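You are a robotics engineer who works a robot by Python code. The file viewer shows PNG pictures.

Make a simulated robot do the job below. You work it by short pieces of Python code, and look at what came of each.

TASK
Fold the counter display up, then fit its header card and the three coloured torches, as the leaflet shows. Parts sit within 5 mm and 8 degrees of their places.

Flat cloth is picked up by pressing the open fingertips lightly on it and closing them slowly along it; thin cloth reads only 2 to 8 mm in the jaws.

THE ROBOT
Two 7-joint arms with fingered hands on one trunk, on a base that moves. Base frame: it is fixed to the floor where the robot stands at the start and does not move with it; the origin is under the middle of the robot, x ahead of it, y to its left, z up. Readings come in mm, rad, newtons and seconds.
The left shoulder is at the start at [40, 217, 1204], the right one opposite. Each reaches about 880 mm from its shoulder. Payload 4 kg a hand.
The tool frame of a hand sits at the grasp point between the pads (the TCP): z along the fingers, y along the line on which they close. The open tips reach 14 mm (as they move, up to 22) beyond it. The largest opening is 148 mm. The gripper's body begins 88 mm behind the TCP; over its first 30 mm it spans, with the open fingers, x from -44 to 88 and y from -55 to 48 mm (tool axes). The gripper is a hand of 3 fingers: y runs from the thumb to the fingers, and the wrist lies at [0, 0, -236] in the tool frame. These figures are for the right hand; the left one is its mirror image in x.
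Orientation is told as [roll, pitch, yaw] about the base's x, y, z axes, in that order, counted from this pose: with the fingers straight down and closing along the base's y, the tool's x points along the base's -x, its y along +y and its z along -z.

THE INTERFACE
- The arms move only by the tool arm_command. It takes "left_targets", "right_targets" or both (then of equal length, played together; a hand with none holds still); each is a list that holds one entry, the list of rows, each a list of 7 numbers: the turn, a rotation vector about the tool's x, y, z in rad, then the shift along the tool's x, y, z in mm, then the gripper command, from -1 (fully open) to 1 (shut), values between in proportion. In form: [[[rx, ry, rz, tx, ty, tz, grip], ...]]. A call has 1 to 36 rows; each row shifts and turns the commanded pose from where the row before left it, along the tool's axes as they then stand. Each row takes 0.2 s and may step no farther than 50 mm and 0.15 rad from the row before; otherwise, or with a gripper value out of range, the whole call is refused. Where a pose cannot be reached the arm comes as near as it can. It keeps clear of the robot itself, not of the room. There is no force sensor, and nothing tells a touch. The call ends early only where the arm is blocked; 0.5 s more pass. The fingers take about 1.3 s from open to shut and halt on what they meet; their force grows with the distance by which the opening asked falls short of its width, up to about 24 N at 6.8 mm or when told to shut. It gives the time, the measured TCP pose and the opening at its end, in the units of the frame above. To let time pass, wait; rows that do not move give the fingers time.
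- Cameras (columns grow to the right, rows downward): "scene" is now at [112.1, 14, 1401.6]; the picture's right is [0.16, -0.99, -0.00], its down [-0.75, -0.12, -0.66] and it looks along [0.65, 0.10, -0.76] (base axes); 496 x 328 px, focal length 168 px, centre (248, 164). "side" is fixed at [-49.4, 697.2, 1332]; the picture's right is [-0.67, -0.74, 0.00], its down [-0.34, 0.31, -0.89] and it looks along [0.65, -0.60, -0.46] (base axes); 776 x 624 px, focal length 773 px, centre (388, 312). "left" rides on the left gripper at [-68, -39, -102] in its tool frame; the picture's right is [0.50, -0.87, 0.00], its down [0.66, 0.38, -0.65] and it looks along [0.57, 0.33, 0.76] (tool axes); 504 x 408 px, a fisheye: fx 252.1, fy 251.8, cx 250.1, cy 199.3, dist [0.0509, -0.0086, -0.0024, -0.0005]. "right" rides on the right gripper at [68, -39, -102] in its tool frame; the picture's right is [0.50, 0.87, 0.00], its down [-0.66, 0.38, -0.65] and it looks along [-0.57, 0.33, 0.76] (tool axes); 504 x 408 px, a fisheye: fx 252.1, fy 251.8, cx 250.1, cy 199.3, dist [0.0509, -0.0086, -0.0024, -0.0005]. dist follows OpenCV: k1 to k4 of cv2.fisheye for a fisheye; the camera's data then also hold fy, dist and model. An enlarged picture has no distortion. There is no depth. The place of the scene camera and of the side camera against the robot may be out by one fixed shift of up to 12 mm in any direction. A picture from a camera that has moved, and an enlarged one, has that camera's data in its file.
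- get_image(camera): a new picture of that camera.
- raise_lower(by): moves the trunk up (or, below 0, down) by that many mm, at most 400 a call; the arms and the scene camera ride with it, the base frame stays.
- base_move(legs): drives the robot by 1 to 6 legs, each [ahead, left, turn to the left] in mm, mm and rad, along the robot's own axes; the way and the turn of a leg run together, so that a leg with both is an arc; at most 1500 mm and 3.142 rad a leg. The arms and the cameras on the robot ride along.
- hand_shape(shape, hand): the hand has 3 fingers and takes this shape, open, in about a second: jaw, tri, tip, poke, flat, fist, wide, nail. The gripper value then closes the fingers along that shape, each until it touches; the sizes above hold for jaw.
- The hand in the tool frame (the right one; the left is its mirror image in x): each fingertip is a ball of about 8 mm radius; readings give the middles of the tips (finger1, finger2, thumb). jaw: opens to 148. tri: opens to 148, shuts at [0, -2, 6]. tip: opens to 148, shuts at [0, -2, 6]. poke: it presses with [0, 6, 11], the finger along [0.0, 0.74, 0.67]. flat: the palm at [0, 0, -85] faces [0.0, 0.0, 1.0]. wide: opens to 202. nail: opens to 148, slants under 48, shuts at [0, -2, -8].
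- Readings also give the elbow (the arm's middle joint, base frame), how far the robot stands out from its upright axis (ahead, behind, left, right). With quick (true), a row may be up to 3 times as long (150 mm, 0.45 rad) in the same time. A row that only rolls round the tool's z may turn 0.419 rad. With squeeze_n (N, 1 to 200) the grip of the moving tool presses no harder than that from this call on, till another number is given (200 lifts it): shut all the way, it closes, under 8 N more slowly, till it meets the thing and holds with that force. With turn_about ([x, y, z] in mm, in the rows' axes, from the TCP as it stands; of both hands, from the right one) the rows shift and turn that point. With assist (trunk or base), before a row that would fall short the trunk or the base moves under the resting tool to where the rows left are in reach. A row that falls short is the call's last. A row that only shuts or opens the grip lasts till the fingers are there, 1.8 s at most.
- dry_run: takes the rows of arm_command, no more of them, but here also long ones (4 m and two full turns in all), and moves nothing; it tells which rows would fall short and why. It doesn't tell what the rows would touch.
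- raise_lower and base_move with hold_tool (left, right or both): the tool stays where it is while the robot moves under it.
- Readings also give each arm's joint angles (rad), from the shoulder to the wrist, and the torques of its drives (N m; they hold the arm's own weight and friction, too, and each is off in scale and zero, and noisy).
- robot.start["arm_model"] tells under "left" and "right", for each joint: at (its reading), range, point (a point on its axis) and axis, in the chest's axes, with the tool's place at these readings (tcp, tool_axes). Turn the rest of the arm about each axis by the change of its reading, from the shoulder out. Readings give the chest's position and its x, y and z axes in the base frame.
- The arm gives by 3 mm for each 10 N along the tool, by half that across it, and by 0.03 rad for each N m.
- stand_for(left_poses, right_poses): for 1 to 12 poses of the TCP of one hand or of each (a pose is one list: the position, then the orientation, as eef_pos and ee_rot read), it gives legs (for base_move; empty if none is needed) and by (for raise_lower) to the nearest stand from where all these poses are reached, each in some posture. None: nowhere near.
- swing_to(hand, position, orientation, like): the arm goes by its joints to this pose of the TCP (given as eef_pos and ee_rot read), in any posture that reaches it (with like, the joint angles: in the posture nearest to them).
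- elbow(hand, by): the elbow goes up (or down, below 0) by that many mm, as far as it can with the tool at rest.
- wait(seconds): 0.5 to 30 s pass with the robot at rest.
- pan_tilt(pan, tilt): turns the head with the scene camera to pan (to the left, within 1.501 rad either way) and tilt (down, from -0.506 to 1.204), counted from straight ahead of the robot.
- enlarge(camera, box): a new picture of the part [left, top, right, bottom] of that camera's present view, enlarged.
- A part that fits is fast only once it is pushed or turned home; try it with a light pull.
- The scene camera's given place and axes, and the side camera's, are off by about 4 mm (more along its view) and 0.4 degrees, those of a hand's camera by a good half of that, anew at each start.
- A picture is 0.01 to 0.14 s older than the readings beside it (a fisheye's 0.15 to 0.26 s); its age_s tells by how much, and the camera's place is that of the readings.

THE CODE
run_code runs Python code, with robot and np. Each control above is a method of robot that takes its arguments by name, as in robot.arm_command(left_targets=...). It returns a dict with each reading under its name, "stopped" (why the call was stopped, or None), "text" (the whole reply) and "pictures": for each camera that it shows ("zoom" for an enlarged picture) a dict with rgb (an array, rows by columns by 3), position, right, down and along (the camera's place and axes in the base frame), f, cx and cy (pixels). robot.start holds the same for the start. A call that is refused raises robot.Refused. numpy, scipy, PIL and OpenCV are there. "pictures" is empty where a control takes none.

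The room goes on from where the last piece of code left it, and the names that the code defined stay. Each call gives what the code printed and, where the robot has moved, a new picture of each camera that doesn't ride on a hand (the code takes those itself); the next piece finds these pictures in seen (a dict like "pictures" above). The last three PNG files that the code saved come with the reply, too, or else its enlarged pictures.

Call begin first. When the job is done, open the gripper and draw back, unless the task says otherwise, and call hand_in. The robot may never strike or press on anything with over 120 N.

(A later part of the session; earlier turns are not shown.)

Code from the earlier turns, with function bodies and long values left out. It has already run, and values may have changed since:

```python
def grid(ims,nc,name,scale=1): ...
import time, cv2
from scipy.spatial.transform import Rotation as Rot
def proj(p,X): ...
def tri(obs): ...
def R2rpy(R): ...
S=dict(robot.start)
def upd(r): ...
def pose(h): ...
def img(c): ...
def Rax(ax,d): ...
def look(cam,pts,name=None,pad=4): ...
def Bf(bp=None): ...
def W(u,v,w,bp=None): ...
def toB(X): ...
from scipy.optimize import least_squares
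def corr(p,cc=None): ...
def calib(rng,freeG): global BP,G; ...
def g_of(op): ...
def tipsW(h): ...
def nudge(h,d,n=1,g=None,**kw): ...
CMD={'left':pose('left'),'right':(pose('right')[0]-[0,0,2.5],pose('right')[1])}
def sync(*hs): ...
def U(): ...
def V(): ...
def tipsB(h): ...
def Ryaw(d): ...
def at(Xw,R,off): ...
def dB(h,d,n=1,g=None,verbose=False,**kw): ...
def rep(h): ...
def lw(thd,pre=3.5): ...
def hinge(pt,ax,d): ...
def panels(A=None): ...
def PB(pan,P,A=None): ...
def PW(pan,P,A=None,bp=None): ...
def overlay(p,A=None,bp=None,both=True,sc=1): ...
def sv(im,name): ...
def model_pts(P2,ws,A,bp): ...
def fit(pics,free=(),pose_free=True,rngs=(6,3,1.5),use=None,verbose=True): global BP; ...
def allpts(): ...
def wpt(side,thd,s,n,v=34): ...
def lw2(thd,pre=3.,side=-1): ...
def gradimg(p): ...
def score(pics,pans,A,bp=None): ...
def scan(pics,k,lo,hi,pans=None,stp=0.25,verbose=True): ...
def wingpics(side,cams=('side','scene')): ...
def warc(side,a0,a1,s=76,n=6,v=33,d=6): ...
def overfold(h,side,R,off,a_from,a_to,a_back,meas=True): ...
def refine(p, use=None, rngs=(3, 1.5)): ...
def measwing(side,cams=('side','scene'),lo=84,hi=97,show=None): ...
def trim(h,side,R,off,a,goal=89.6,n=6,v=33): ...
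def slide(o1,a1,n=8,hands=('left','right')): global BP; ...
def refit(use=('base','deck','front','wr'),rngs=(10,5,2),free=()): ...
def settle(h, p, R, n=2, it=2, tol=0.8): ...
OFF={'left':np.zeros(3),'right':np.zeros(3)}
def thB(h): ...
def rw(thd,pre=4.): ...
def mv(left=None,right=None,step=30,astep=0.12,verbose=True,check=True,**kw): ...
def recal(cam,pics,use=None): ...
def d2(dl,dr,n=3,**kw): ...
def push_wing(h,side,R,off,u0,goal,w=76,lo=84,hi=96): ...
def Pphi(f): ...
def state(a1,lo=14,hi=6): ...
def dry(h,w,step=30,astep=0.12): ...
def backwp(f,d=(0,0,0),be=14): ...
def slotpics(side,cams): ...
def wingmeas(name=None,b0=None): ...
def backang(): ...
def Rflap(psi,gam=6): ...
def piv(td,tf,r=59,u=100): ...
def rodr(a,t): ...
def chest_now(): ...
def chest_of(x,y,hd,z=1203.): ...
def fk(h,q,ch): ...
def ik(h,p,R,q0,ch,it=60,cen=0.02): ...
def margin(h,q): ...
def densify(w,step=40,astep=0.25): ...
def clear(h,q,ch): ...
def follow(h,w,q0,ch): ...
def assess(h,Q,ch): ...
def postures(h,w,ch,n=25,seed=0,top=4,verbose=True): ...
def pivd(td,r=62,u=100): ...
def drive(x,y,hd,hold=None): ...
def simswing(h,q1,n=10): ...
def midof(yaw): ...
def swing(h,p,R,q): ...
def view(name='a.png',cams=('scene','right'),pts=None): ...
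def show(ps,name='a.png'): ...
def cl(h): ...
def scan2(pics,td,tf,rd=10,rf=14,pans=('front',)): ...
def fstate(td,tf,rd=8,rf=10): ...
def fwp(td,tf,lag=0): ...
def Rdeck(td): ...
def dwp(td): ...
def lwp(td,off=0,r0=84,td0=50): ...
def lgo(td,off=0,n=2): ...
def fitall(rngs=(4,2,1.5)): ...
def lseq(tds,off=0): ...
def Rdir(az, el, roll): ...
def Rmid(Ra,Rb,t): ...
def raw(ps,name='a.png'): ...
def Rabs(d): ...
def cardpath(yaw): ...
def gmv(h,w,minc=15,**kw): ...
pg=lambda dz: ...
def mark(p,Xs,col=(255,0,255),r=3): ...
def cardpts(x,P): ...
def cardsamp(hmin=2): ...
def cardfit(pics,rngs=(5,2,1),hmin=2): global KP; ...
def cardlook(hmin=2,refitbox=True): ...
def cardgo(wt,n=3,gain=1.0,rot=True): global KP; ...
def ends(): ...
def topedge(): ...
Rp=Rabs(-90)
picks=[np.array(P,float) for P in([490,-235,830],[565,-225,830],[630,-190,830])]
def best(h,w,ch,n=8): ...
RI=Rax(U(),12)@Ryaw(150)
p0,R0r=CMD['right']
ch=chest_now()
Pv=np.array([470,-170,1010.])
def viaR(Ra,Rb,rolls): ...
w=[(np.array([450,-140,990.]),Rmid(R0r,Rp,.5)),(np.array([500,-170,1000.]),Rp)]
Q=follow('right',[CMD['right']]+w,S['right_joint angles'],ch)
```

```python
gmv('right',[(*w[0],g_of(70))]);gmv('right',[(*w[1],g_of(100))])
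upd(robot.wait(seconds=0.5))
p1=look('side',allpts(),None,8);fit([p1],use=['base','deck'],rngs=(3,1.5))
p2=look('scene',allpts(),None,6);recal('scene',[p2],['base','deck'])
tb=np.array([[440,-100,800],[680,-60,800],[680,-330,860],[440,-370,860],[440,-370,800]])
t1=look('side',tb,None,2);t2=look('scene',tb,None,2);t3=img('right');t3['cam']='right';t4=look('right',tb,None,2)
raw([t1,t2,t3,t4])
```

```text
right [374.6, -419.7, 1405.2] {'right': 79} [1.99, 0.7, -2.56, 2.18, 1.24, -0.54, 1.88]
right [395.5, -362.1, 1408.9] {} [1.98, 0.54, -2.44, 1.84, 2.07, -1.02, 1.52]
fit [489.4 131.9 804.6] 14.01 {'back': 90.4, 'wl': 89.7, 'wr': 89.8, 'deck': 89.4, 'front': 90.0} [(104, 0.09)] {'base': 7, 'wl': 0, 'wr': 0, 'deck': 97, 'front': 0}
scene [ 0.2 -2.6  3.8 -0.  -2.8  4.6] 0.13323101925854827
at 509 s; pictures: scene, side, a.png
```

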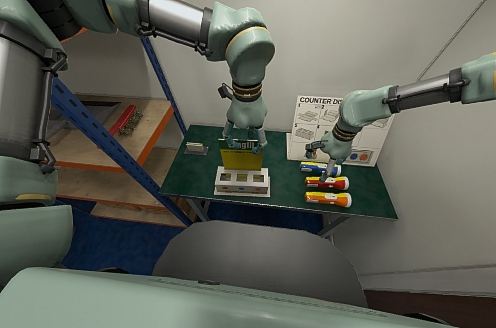

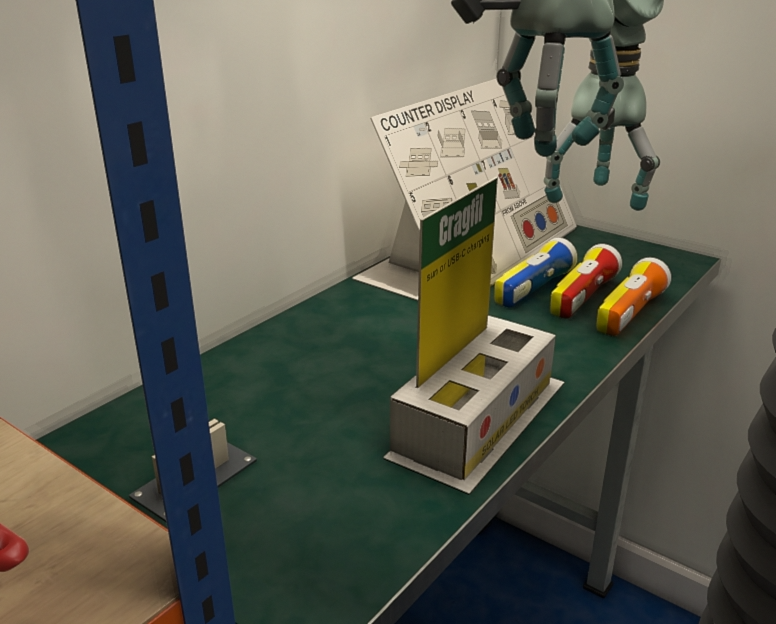

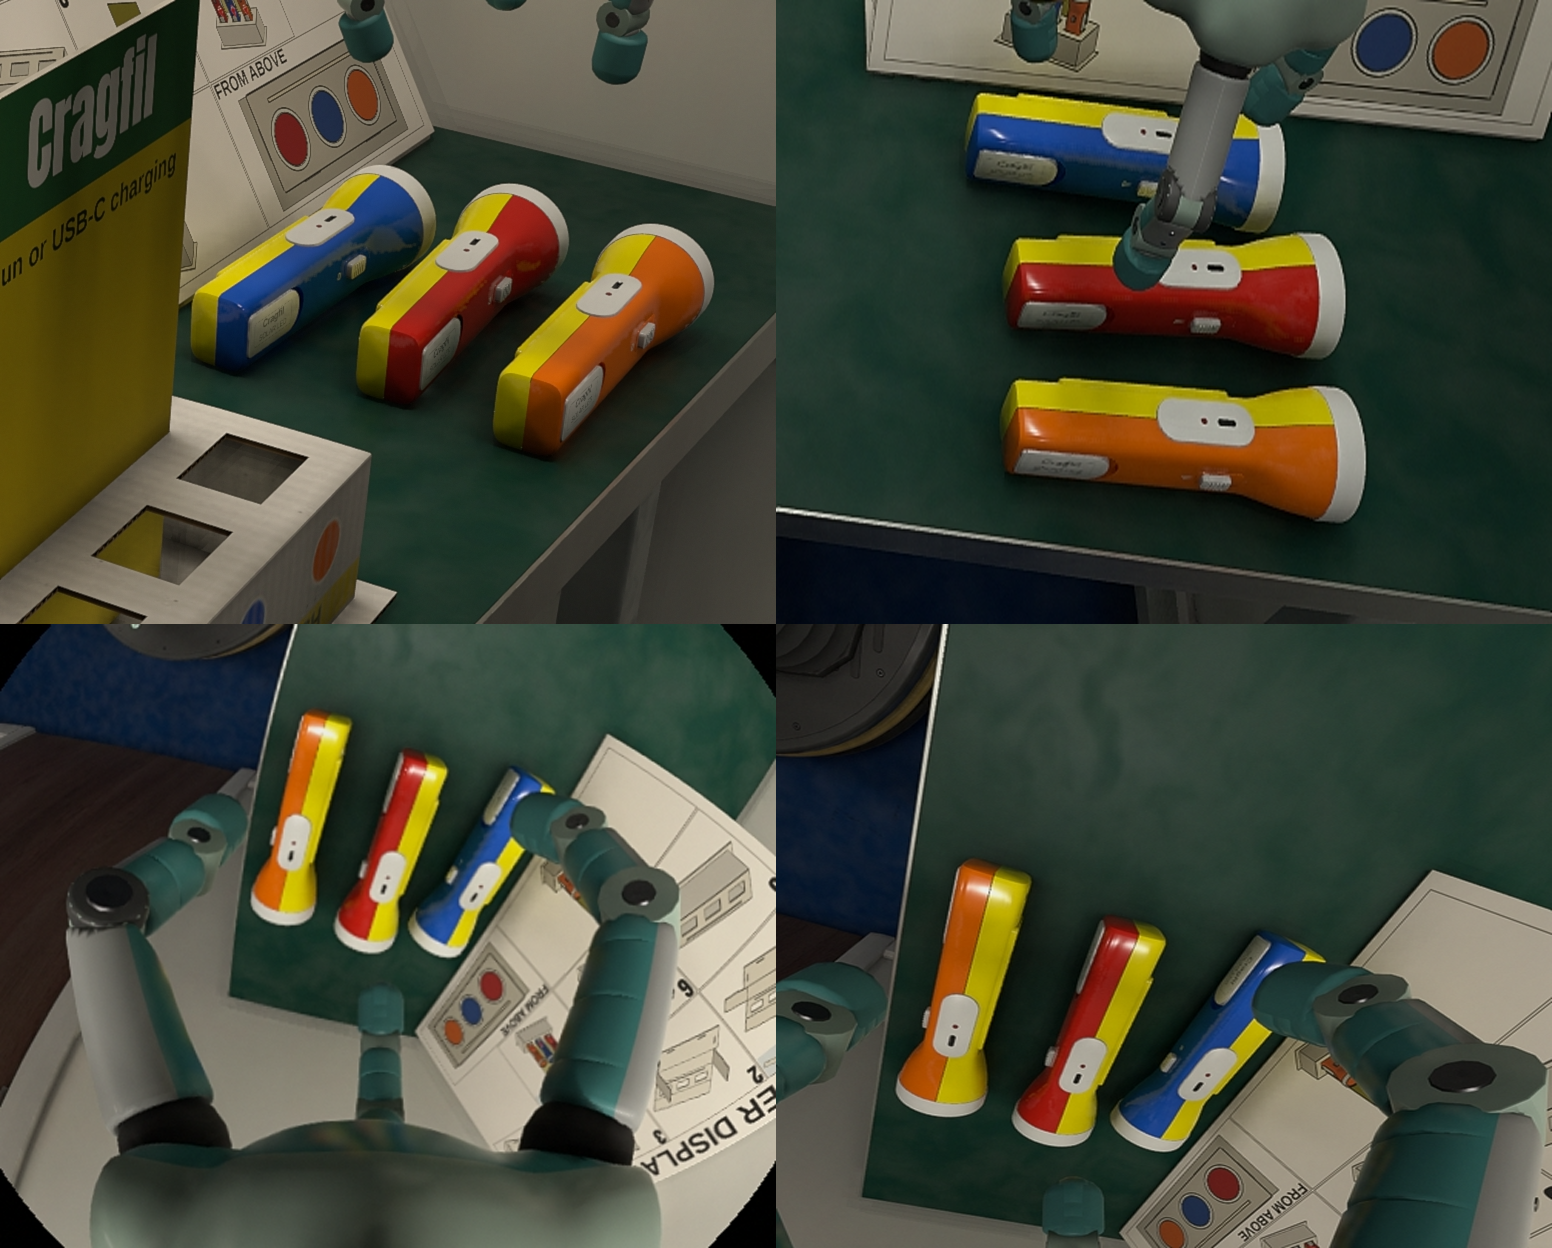

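```python
to=np.array([[455,-150,800],[520,-150,850],[540,-350,860],[460,-360,800]])
o1=look('side',to,None,4);o2=look('scene',to,None,2);o3=look('right',to,None,4)
t3b=look('right',np.array([[450,-150,820],[660,-100,820],[660,-330,860],[450,-360,820]]),None,2)
for p,n in((o1,'a.png'),(o2,'b.png'),(o3,'c.png')): sv(cv2.resize(p['rgb'],None,fx=2,fy=2,interpolation=cv2.INTER_CUBIC),n)
```

```text
at 509 s; pictures: a.png, b.png, c.png
```

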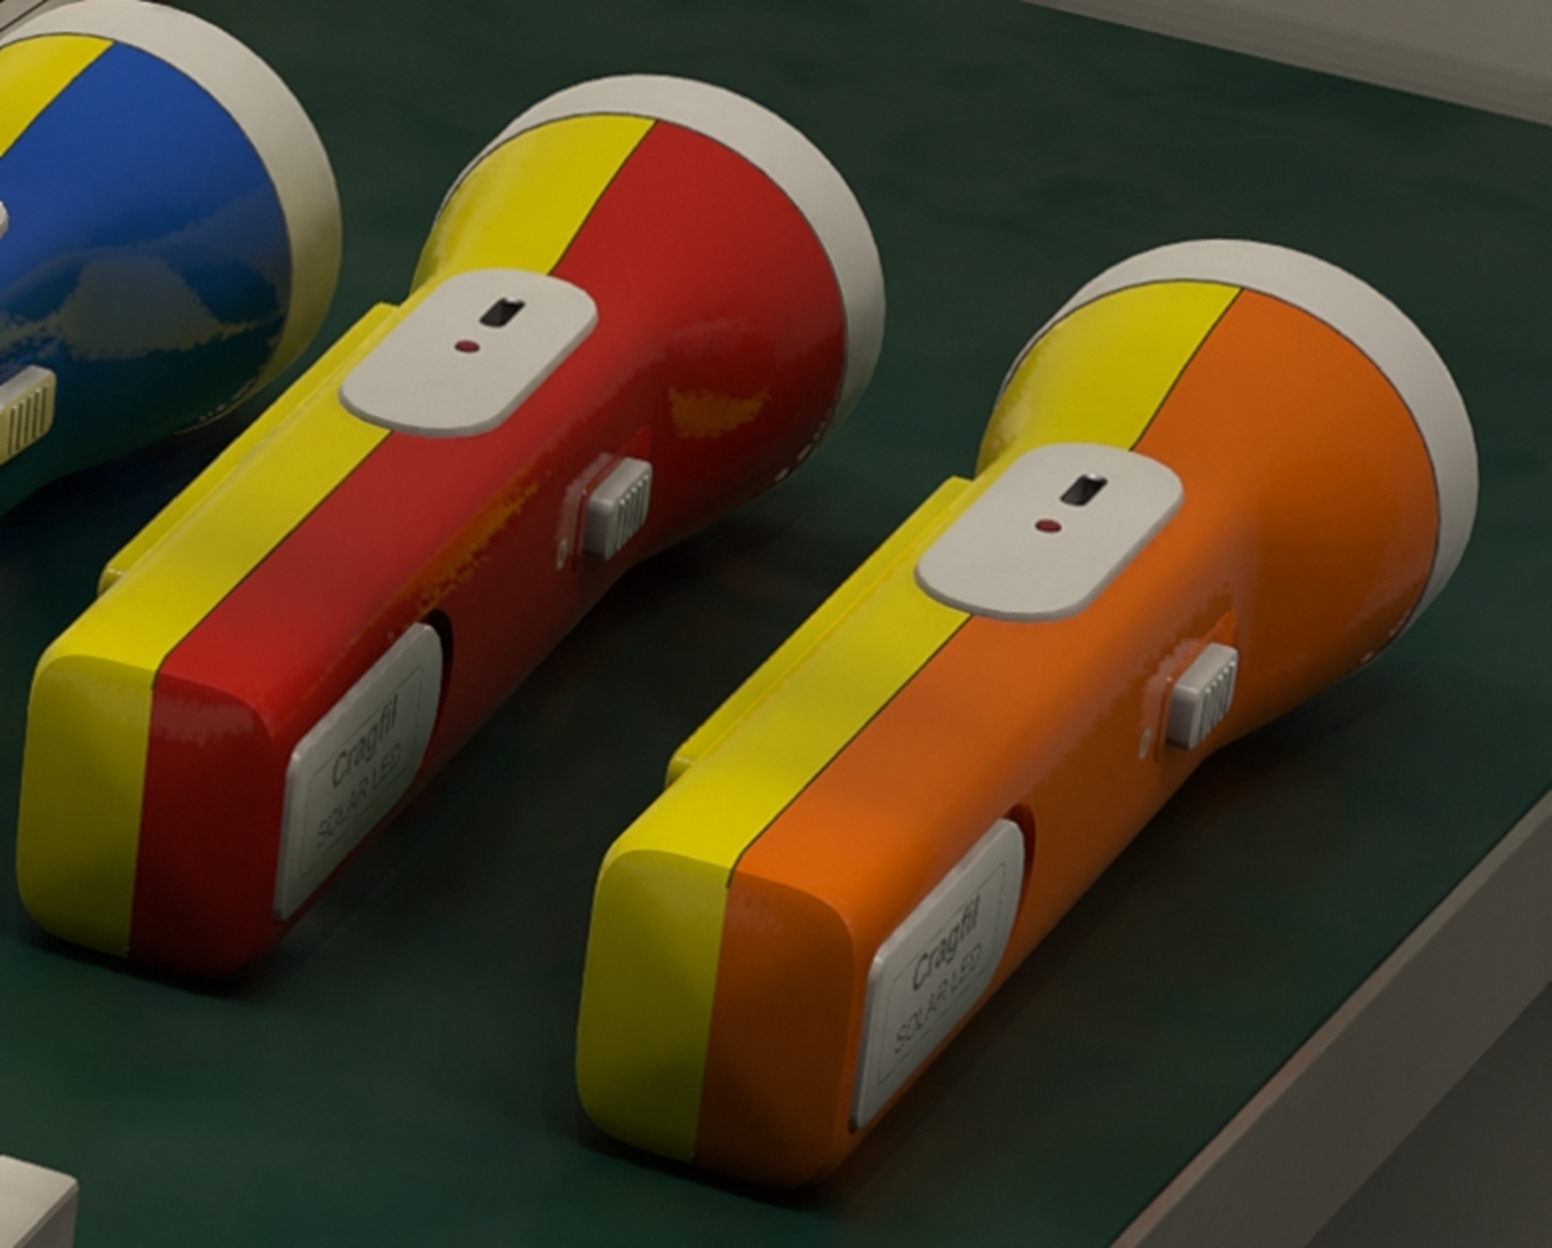

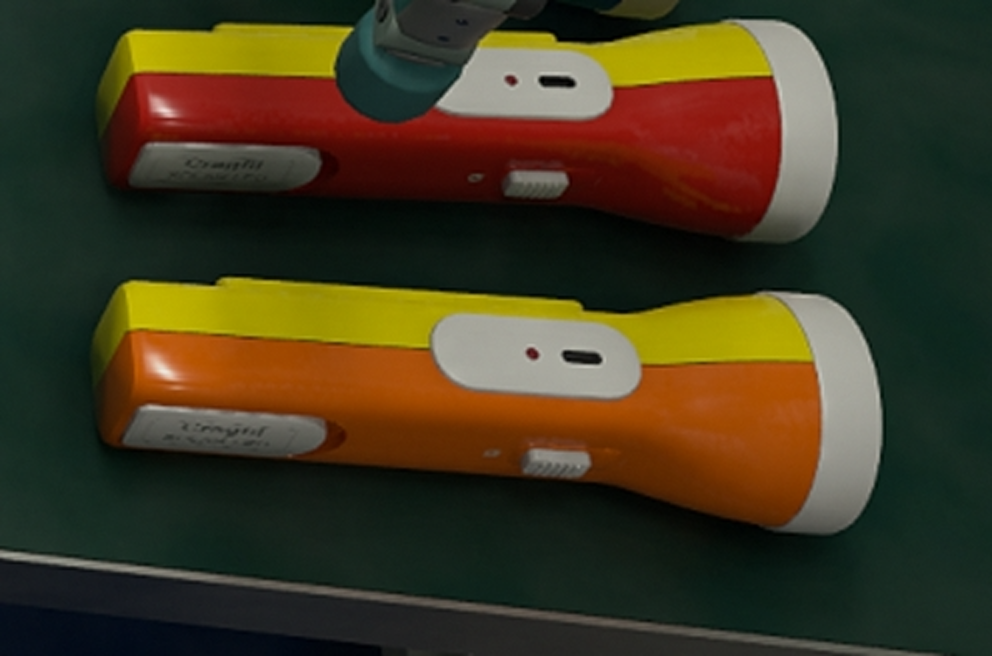

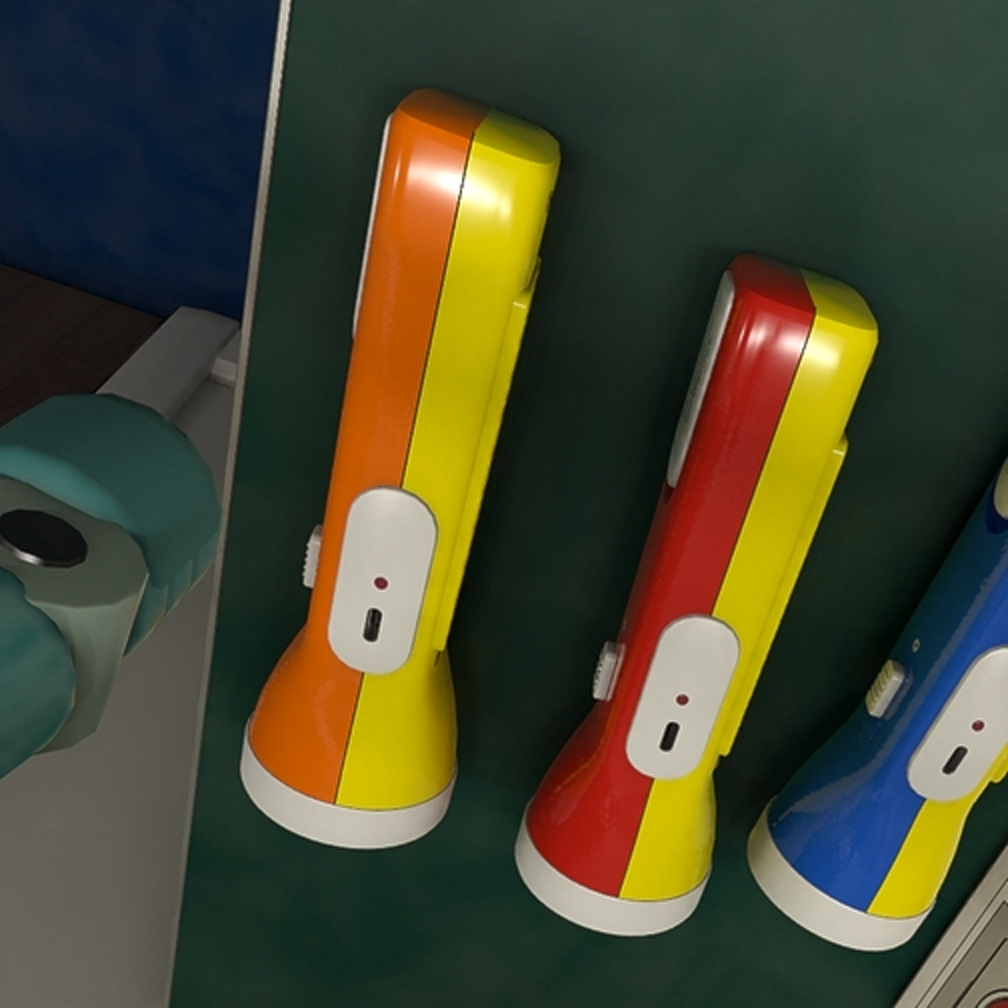

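```python
def T3(*obs): return tri([(corr(p),u/2,v/2) for p,u,v in obs])
F={'ring':((1243,289),(815,363),(336,804)),'led':((1048,525),(532,353),(381,583)),'tail':((737,868),(128,331),(473,137)),'tb':((693,1160),(98,388),(492,108)),
'rring':((657,121),(773,77),(620,896)),'rled':((467,346),(511,79),(682,699)),'rtail':((157,675),(132,74),(813,316)),'sw':((1216,690),(557,468),(305,562))}
FX={}
for k,(a,b,c) in F.items():
    X,e=T3((o1,*a),(o2,*b),(o3,*c));X2,e2=T3((o1,*a),(o2,*b));FX[k]=X2;print(k,X,e,X2,e2)
```

```text
ring [ 483.6 -313.6  857.1] [0.8, 0.7, 1.1] [ 482.9 -313.5  857.9] [0.4, 0.4]
led [ 471.1 -251.4  849. ] [0.6, 0.6, 1.1] [ 470.7 -251.7  849.5] [0.2, 0.2]
tail [ 452.3 -157.9  842.6] [1.0, 0.8, 1.7] [ 451.5 -158.4  843.1] [0.1, 0.1]
tb [ 453.4 -159.8  804.6] [0.7, 1.3, 1.4] [ 454.  -161.3  803.7] [0.5, 0.5]
rring [ 563.9 -305.9  857.1] [0.9, 0.9, 1.4] [ 563.  -306.   857.9] [0.4, 0.4]
rled [ 549.  -244.4  849.2] [0.5, 0.7, 1.1] [ 548.8 -245.   849.3] [0.1, 0.1]
rtail [ 527.2 -152.1  842.1] [0.4, 0.5, 0.8] [ 526.8 -152.3  842.2] [0.1, 0.1]
sw [ 453.4 -266.2  828.7] [0.3, 0.6, 0.4] [ 452.9 -265.6  829.2] [0.4, 0.4]
at 509 s; pictures: none, as the robot has not moved
```

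```python
TS=dict(L=175.,ha=21.,hb=17.,r=8.,s0=120.,s1=158.,Rh=28.5,f=4.,ph=2.5,pa=14.,p0=24.,p1=115.)
def tsdf(P,T=None):
    T=T or TS;s,a,b=P[...,0],P[...,1],P[...,2]
    t=np.clip((s-T['s0'])/(T['s1']-T['s0']),0,1)
    ha=T['ha']+(T['Rh']-T['ha'])*t;hb=T['hb']+(T['Rh']-T['hb'])*t;r=T['r']+(T['Rh']-T['r'])*t
    qa=np.abs(a)-ha+r;qb=np.abs(b)-hb+r
    d=np.hypot(np.maximum(qa,0),np.maximum(qb,0))+np.minimum(np.maximum(qa,qb),0)-r
    f=T['f'];d1=d+f;d2=f-s;d=np.hypot(np.maximum(d1,0),np.maximum(d2,0))+np.minimum(np.maximum(d1,d2),0)-f
    d2=s-T['L'];d=np.hypot(np.maximum(d,0),np.maximum(d2,0))+np.minimum(np.maximum(d,d2),0)
    q=np.stack([np.abs(s-(T['p0']+T['p1'])/2)-(T['p1']-T['p0'])/2,np.abs(a)-T['pa'],np.abs(b-T['hb'])-T['ph']],-1)
    dp=np.linalg.norm(np.maximum(q,0),axis=-1)+np.minimum(q.max(-1),0)
    return np.minimum(d,dp)
# torch pose: (o,R) with columns s (to head), a (USB side), b (yellow side)
def raymin(o,D,TP,T=None):
    ol=(o-TP[0])@TP[1];Dl=D@TP[1];tc_=((np.array([88,0,0])-ol)*Dl).sum(1)
    ts=tc_[:,None]+np.linspace(-100,100,41);d=tsdf(ol+Dl[:,None]*ts[...,None],T);k=d.argmin(1);t0=ts[np.arange(len(k)),k]
    for wd in(5,1):
        ts=t0[:,None]+np.linspace(-wd,wd,11);d=tsdf(ol+Dl[:,None]*ts[...,None],T);k=d.argmin(1);t0=ts[np.arange(len(k)),k]
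    return d.min(1),ol+Dl*t0[:,None]
def rays(p,uv):
    q=corr(p);x=(uv[:,0]-q['cx'])/q['f'];y=(uv[:,1]-q['cy'])/q.get('fy',q['f'])
    D=x[:,None]*q['right']+y[:,None]*q['down']+q['along'];return q['position'],D/np.linalg.norm(D,axis=1)[:,None]
def tmask(p):
    im=cv2.GaussianBlur(p['rgb'],(0,0),0.8).astype(float);R_,G_,B_=im[...,0],im[...,1],im[...,2]
    return (R_>G_*0.93+8)|(B_>G_*1.25+8)
def tedges(p,step=4):
    m=tmask(p).astype(np.uint8);cs,_=cv2.findContours(m,cv2.RETR_LIST,cv2.CHAIN_APPROX_NONE)
    uv=np.vstack([c[:,0] for c in cs if len(c)>30])[::step].astype(float)+0.5;h,w=m.shape
    return uv[(uv[:,0]>3)&(uv[:,1]>3)&(uv[:,0]<w-3)&(uv[:,1]<h-3)]
def tmove(TP,x): 
    R=Rot.from_rotvec(np.radians(x[3:6])).as_matrix()@TP[1];c=TP[0]+TP[1][:,0]*88+x[:3];return c-R[:,0]*88,R
def tinit(tail,ring):
    s=ring-tail;s[2]=0;s/=np.linalg.norm(s);s=s*np.cos(.044)+np.array([0,0,np.sin(.044)]);a=np.array([0,0,1.])-s*s[2];a/=np.linalg.norm(a)
    b=np.cross(a,s);return tail-a*20-s*1,np.stack([s,a,b],1)
TO={'orange':tinit(FX['tail'],FX['ring']),'red':tinit(FX['rtail'],FX['rring'])}
print(TO['orange'],np.linalg.det(TO['orange'][1]))
def tover(p,TPs,sc=1):
    h,w=p['rgb'].shape[:2];g=np.stack(np.meshgrid(np.arange(0,w,3)+1.5,np.arange(0,h,3)+1.5),-1);im=p['rgb'].copy()
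    o,D=rays(p,g.reshape(-1,2))
    for TP in TPs:
        ol=(o-TP[0])@TP[1];Dl=D@TP[1];c=np.array([88,0,0])-ol;near=np.linalg.norm(c-(Dl@c)[:,None]*Dl,axis=1)<105
        d=np.full(len(D),20.);d[near]=raymin(o,D[near],TP)[0]
        d=cv2.resize(d.reshape(g.shape[:2]),None,fx=3,fy=3,interpolation=cv2.INTER_LINEAR)[:h,:w]
        cs,_=cv2.findContours((d<0).astype(np.uint8),cv2.RETR_LIST,cv2.CHAIN_APPROX_NONE);cv2.drawContours(im,cs,-1,(255,0,255),1)
    return {**p,'rgb':im}
def tfit(pics,TP,shape=(),gates=(5,2.5,1.5),feat=(),verbose=True,smin=-50):
    E=[rays(p,tedges(p)) for p in pics]
    for gt in gates:
        D=[]
        for o,d in E:
            r,X=raymin(o,d,TP);m=(np.abs(r)<gt)&(X[:,0]>smin)
            if m.any(): D.append((o,d[m]))
        x0=np.r_[np.zeros(6),[TS[k] for k in shape]]
        def f(x):
            T={**TS,**dict(zip(shape,x[6:]))};P=tmove(TP,x)
            return np.concatenate([raymin(o,d,P,T)[0] for o,d in D]+[3*((X-P[0])@P[1])[2:3] for X in feat]+[(x-x0)*0.05])
        s=least_squares(f,x0,loss='cauchy',f_scale=gt/5,diff_step=None,x_scale=1.0,max_nfev=15,jac=lambda x:np.stack([(f(x+0.05*e)-f(x-0.05*e))/0.1 for e in np.eye(len(x))],1))
        TP=tmove(TP,s.x);TS.update(zip(shape,map(float,s.x[6:])))
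    if verbose: print([len(d) for o,d in D],np.median(np.abs(s.fun)).round(2),TP[0].round(1),TP[1].T.round(3).tolist())
    return TP
import time;t0=time.time()
TO['orange']=tfit([o1,o2,o3],TO['orange'],shape=('L','ha','hb','r','s0','s1','Rh','f','ph'),feat=[FX['ring'],FX['led'],FX['tail']]);print(TS,time.time()-t0)
raw([tover(p,[TO['orange']]) for p in(o1,o2,o3)]+[{**o1,'rgb':np.dstack([tmask(o1)*255]*3).astype(np.uint8)}])
```

```text
(array([ 451.5, -158.3,  823.1]), array([[ 0.2, -0. ,  1. ],
       [-1. ,  0. ,  0.2],
       [ 0. ,  1. , -0. ]])) -1.0
[326, 206, 190] 0.24 [ 452.8 -160.4  821.9] [[0.194, -0.979, 0.056], [-0.0, 0.057, 0.998], [0.981, 0.193, -0.011]]
{'L': 169.88656592283377, 'ha': 17.576313069743208, 'hb': 15.210724088906874, 'r': -1.058955853766534, 's0': 119.97348112629453, 's1': 152.78835316599358, 'Rh': 28.26973686368939, 'f': -5.020456046263043, 'ph': 3.663789663028252, 'pa': 14.0, 'p0': 24.0, 'p1': 115.0} 13.368776559829712
at 509 s; pictures: a.png
```

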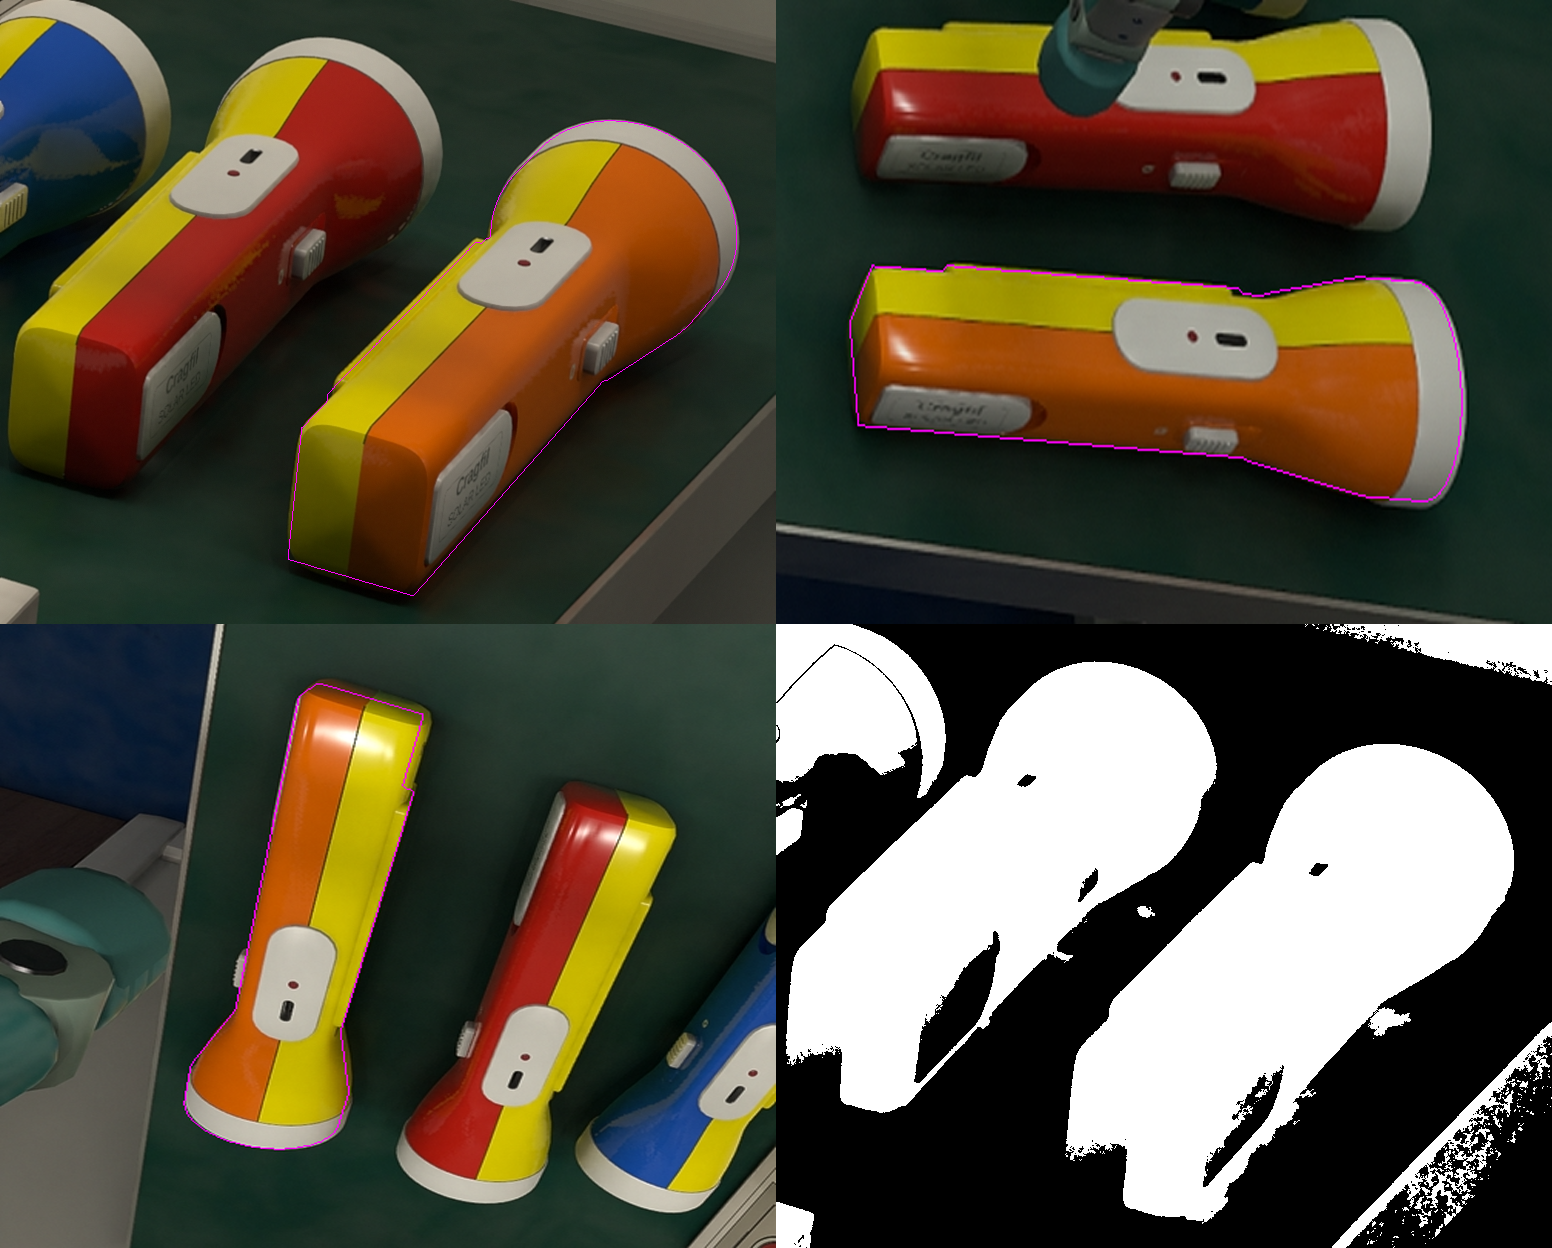

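```python
TS.update(L=172.,ha=20.5,hb=16.,r=8.,s0=120.,s1=155.,Rh=28.3,f=3.,ph=3.)
# shift hand-camera picture so that its feature rays meet the two-camera points
def align(p,pairs):
    def f(x):
        q=corr(p);q=dict(q);q['position']=q['position']+x
        return np.r_[np.concatenate([(proj(q,X)[0]-np.array(uv))*np.linalg.norm(X-q['position'])/q['f'] for X,uv in pairs]),x*0.1]
    s=least_squares(f,np.zeros(3));print('shift',s.x,np.abs(s.fun).max());return s.x
dx=align(o3,[(FX[k],np.array(F[k][2])/2) for k in('ring','led','tail','rring','rled','rtail')])
for p in(o3,t3b,t4): p['position']=p['position']+dx
TO['orange']=tfit([o1,o2,o3],tinit(FX['tail'],FX['ring']),shape=('L','ha','hb','s0','s1','Rh','ph'),feat=[FX['ring'],FX['led'],FX['tail']],gates=(4,2));print(TS)
TO['red']=tfit([o1,o2,o3],TO['red'],feat=[FX['rring'],FX['rled'],FX['rtail']],gates=(4,2))
bl_ring=tri([(corr(o1),115/2,42/2),(corr(o3),870/2,914/2)]);bl_tail=tri([(corr(t1),218,297),(corr(t2),(976-776)*496/776,115*328/624)]);print(bl_ring,bl_tail)
TO['blue']=tfit([t1,t2,t3b],tinit(bl_tail[0],bl_ring[0]),feat=[bl_ring[0],bl_tail[0]],gates=(4,2))
raw([tover(p,TO.values()) for p in(o1,t1,t2,t3b)])
for k in('ring','led','tail','sw'): print(k,(FX[k]-TO['orange'][0])@TO['orange'][1])
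```

```text
shift [-1.3 -1.   1.3] 0.8168819774040569
[320, 211, 210] 0.3 [ 452.  -159.7  824. ] [[0.194, -0.98, 0.046], [0.001, 0.047, 0.999], [0.981, 0.194, -0.01]]
{'L': 170.2420230211208, 'ha': 20.818712373403212, 'hb': 16.548060607973888, 'r': 8.0, 's0': 121.17959596975844, 's1': 152.2742683164466, 'Rh': 28.231951404397396, 'f': 3.0, 'ph': 1.8611662063484447, 'pa': 14.0, 'p0': 24.0, 'p1': 115.0}
[296, 176, 181] 0.28 [ 527.3 -154.   823.9] [[0.228, -0.973, 0.043], [-0.025, 0.039, 0.999], [0.973, 0.229, 0.015]]
(array([ 628.3, -277.1,  857.7]), [0.6, 0.6]) (array([ 606.1, -118.9,  842.6]), [0.7, 0.7])
[49, 49, 75] 0.26 [ 607.6 -121.5  824.8] [[0.126, -0.991, 0.037], [-0.022, 0.035, 0.999], [0.992, 0.126, 0.017]]
ring [158.3  26.7   0.1]
led [95.  21.2  0.3]
tail [-0.5 19.2 -0.4]
sw [104.3   0.2 -19.7]
at 509 s; pictures: a.png
```

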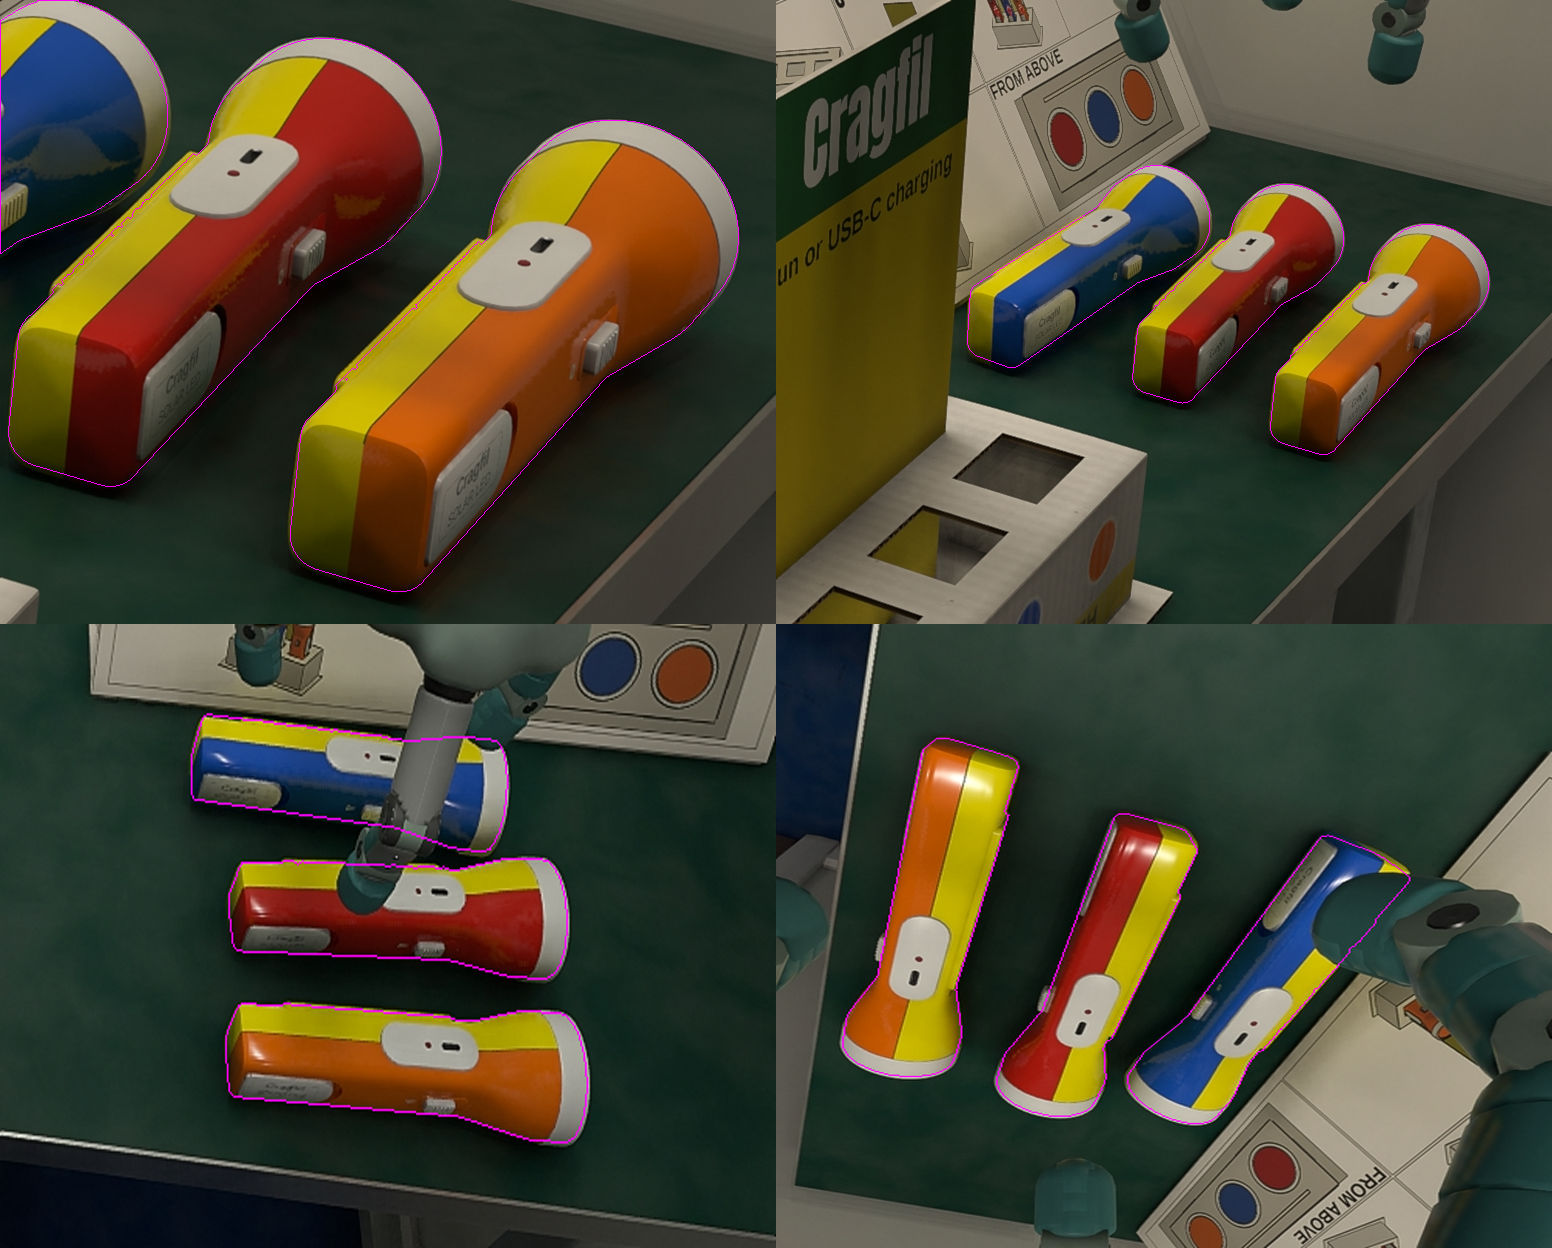

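```python
SG=72.
def pickpose(TP,y0=-10.,sg=None):
    s,a,b=TP[1].T;R=np.stack([-s,b,-a],1);U_,_,V_=np.linalg.svd(R);R=U_@V_
    return at(TP[0]+s*(sg or SG),R,[0,y0,5.7]),R
pp,Rk=pickpose(TO['orange']);print(pp,np.degrees(R2rpy(Rk)),np.linalg.det(Rk))
RH=Rdir(110,0,-90);print((Bf().T@RH).round(2))
ch=chest_now()
PH=W(205,-45,125)
for mid in (None,):
    w=[(pp+[0,0,130],Rk),(W(245,-70,175),Rmid(Rk,RH,.5)),(PH+[0,0,20],RH),(PH,RH)]
    Q=follow('right',[CMD['right']]+w,S['right_joint angles'],ch);print(None if Q is None else (assess('right',Q,ch),Q[::3].round(2)))
    print(dry('right',w,45,0.145))
print(np.degrees(Rot.from_matrix(Rk.T@RH).magnitude()),(Bf().T@Rmid(Rk,RH,.5)).round(2))
```

```text
[ 475.8 -228.   832.9] [ -0.6  -2.6 -78.8] 0.9999999999999999
[[-0.  -0.9 -0.3]
 [-0.  -0.3  0.9]
 [-1.   0.   0. ]]
((np.float64(0.02), {'shelf': 576, 'back': 311, 'right': 58, 'table': 85, 'body': 92}), array([[ 1.9,  0.6, -2.2,  1.8,  2. , -1.2,  1.6],
       [ 1.7,  0.7, -2.2,  2. ,  1.6, -1.4,  1.6],
       [ 1.6,  0.5, -2.2,  2.3,  1.2, -1.9,  2. ],
       [ 1.3,  0.5, -2.4,  2.2,  0.6, -2.3,  1.8],
       [ 1.2,  0.6, -2.5,  1.9, -0.4, -1.8,  1.3]]))
every row is in reach
133.1978757343964 [[-0.7 -0.7  0.2]
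 [-0.4  0.5  0.8]
 [-0.7  0.4 -0.6]]
at 509 s; pictures: scene, side
```

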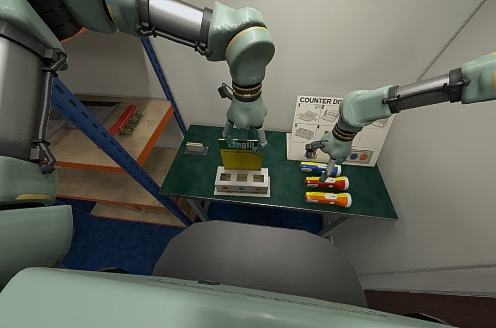

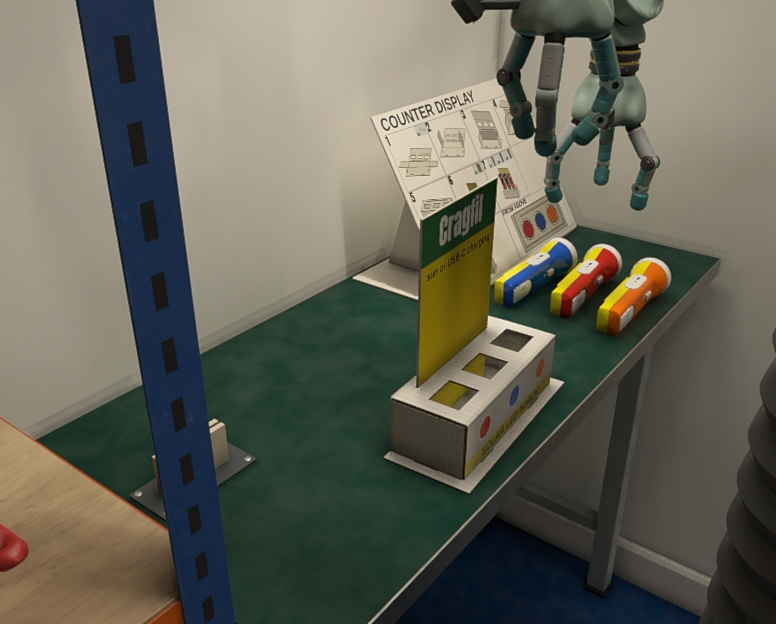

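```python
def tipsT(h,TP): return ((tipsW(h)-TP[0])@TP[1]).round(1).tolist()
gmv('right',[(pp+[0,0,110],Rk,g_of(76))]);gmv('right',[(pp+[0,0,45],Rk)])
print(settle('right',pp+[0,0,38],Rk),tipsT('right',TO['orange']))
upd(robot.wait(seconds=0.5))
def tbox(TP,m=0): return TP[0]+np.array([[s,a,b] for s in(-m,170+m) for a in(-28-m,28+m) for b in(-28-m,28+m)])@TP[1].T
bx=np.vstack([tbox(TO['orange']),tipsW('right')])
zs=[look(c,bx,None,6) for c in('side','scene','right')]
raw([mark(tover(z,[TO['orange']]),tipsW('right')) for z in zs])
```

```text
right [379.0, -438.7, 1327.5] {'right': 59} [1.74, 0.78, -2.22, 1.92, 1.83, -1.27, 1.47]
right [382.1, -431.5, 1275.0] {'right': 68} [1.55, 0.75, -2.18, 1.83, 1.68, -1.2, 1.46]
[ 0.1  0.  -0.7] [[34.0, 37.5, 32.9], [112.8, 36.0, 33.2], [74.2, 37.0, -36.7]]
at 513 s; pictures: scene, side, a.png
```

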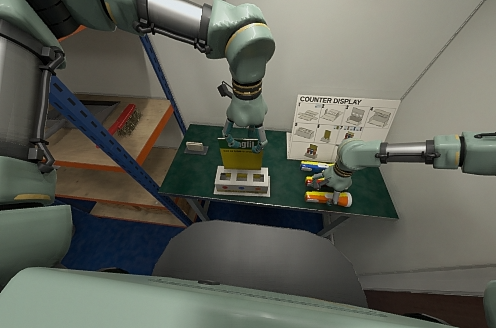

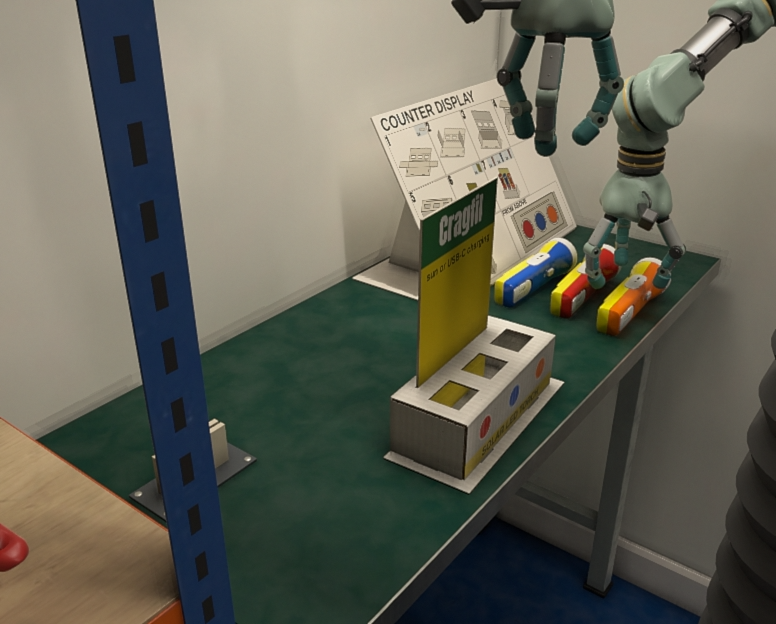

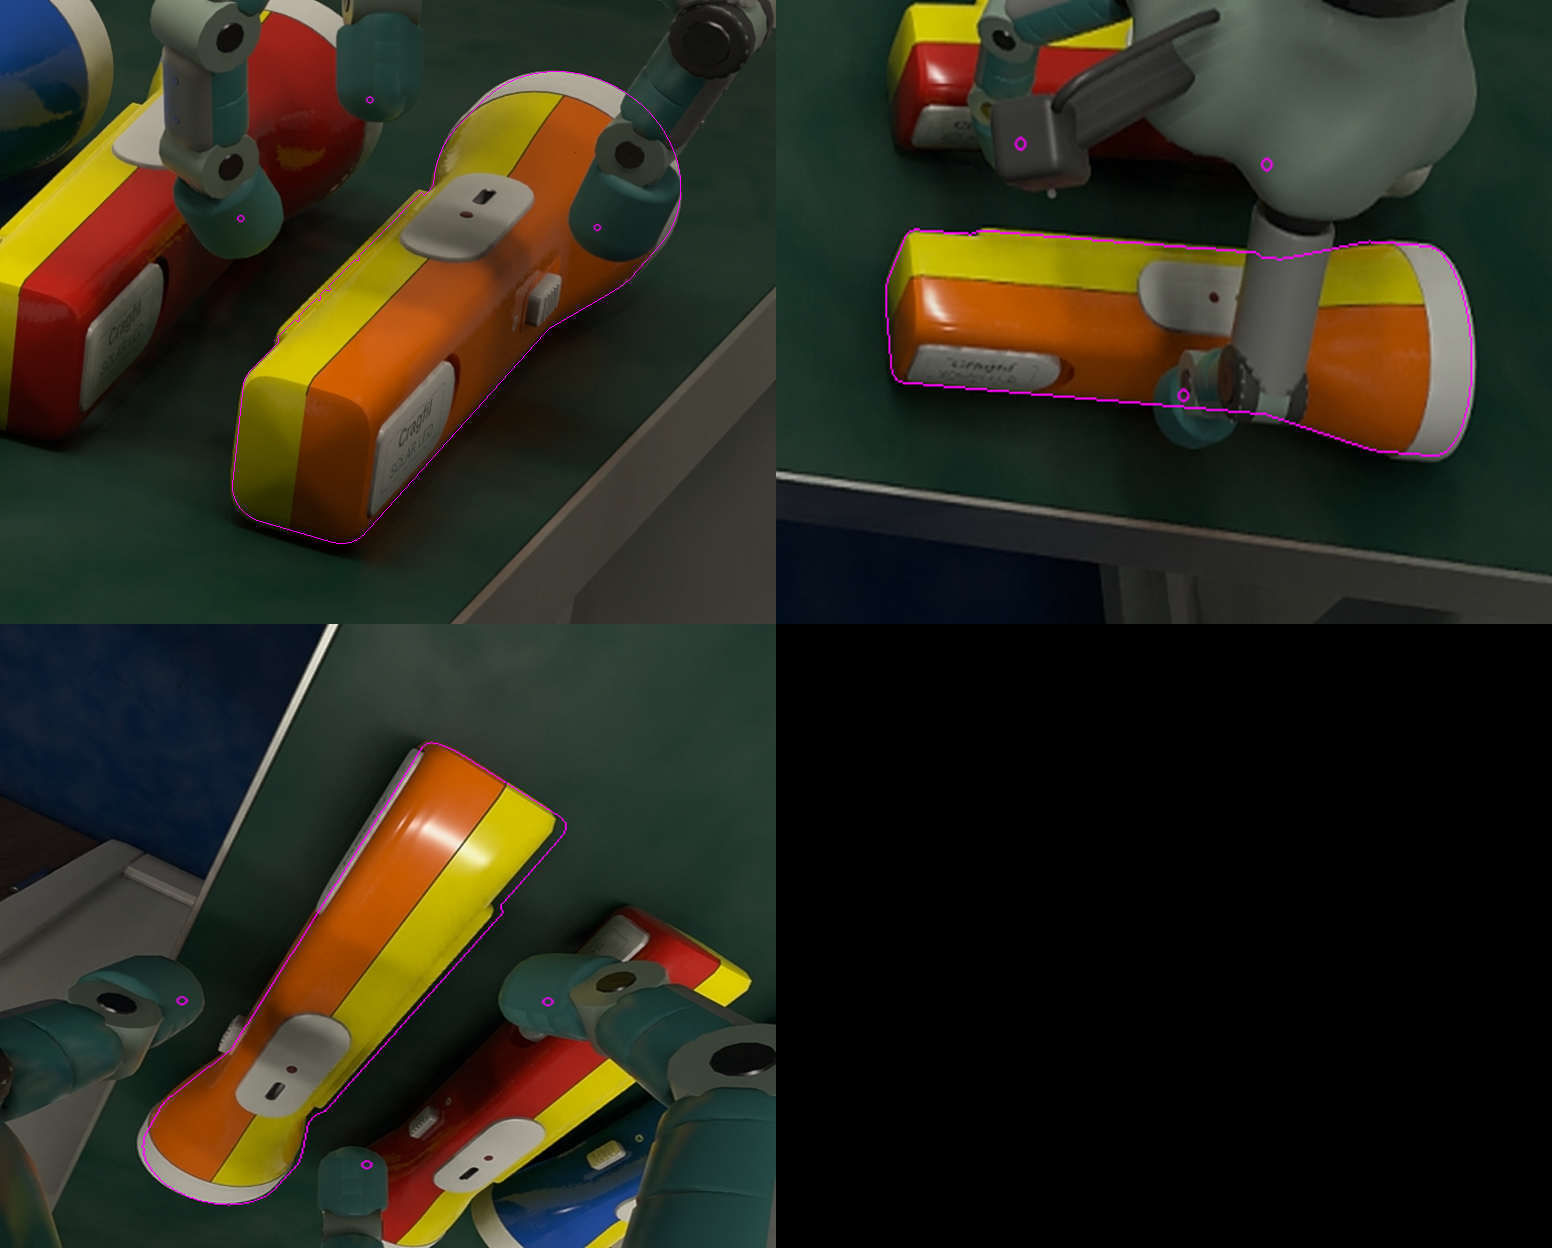

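```python
mv(right=[(pp+OFF['right']+[0,0,1],Rk,None,4)],verbose=False);print(tipsT('right',TO['orange']))
mv(right=[(None,None,g_of(56),3)],verbose=False);print(tipsT('right',TO['orange']))
mv(right=[(None,None,g_of(36),5),(None,None,1,2)],verbose=False,squeeze_n=200);print(S['right_opening'],tipsT('right',TO['orange']))
upd(robot.wait(seconds=0.5));r0=img('right')['rgb'].copy();ph0=pose('right')
mv(right=[(CMD['right'][0]+[0,0,25],Rk,None,4)],verbose=False);upd(robot.wait(seconds=0.5));print(S['right_opening'],S['right_fingertips'])
grid([r0,img('right')['rgb']],2,'a.png')
zs=[look(c,bx,None,6) for c in('side','scene')];raw(zs,'b.png')
```

```text
[[32.2, 1.9, 32.9], [111.0, 0.4, 33.4], [72.5, 1.2, -36.6]]
[[42.7, 1.1, 27.2], [104.5, 0.7, 26.6], [72.8, 0.9, -26.3]]
41.9 [[62.9, 5.8, 21.7], [85.0, 5.6, 23.0], [74.6, 1.0, -21.5]]
41.4 [[7.2, 14.3, -1.4], [-8.1, 13.0, -1.0], [-0.6, -30.7, 5.5]]
at 519 s; pictures: scene, side, a.png, b.png
```

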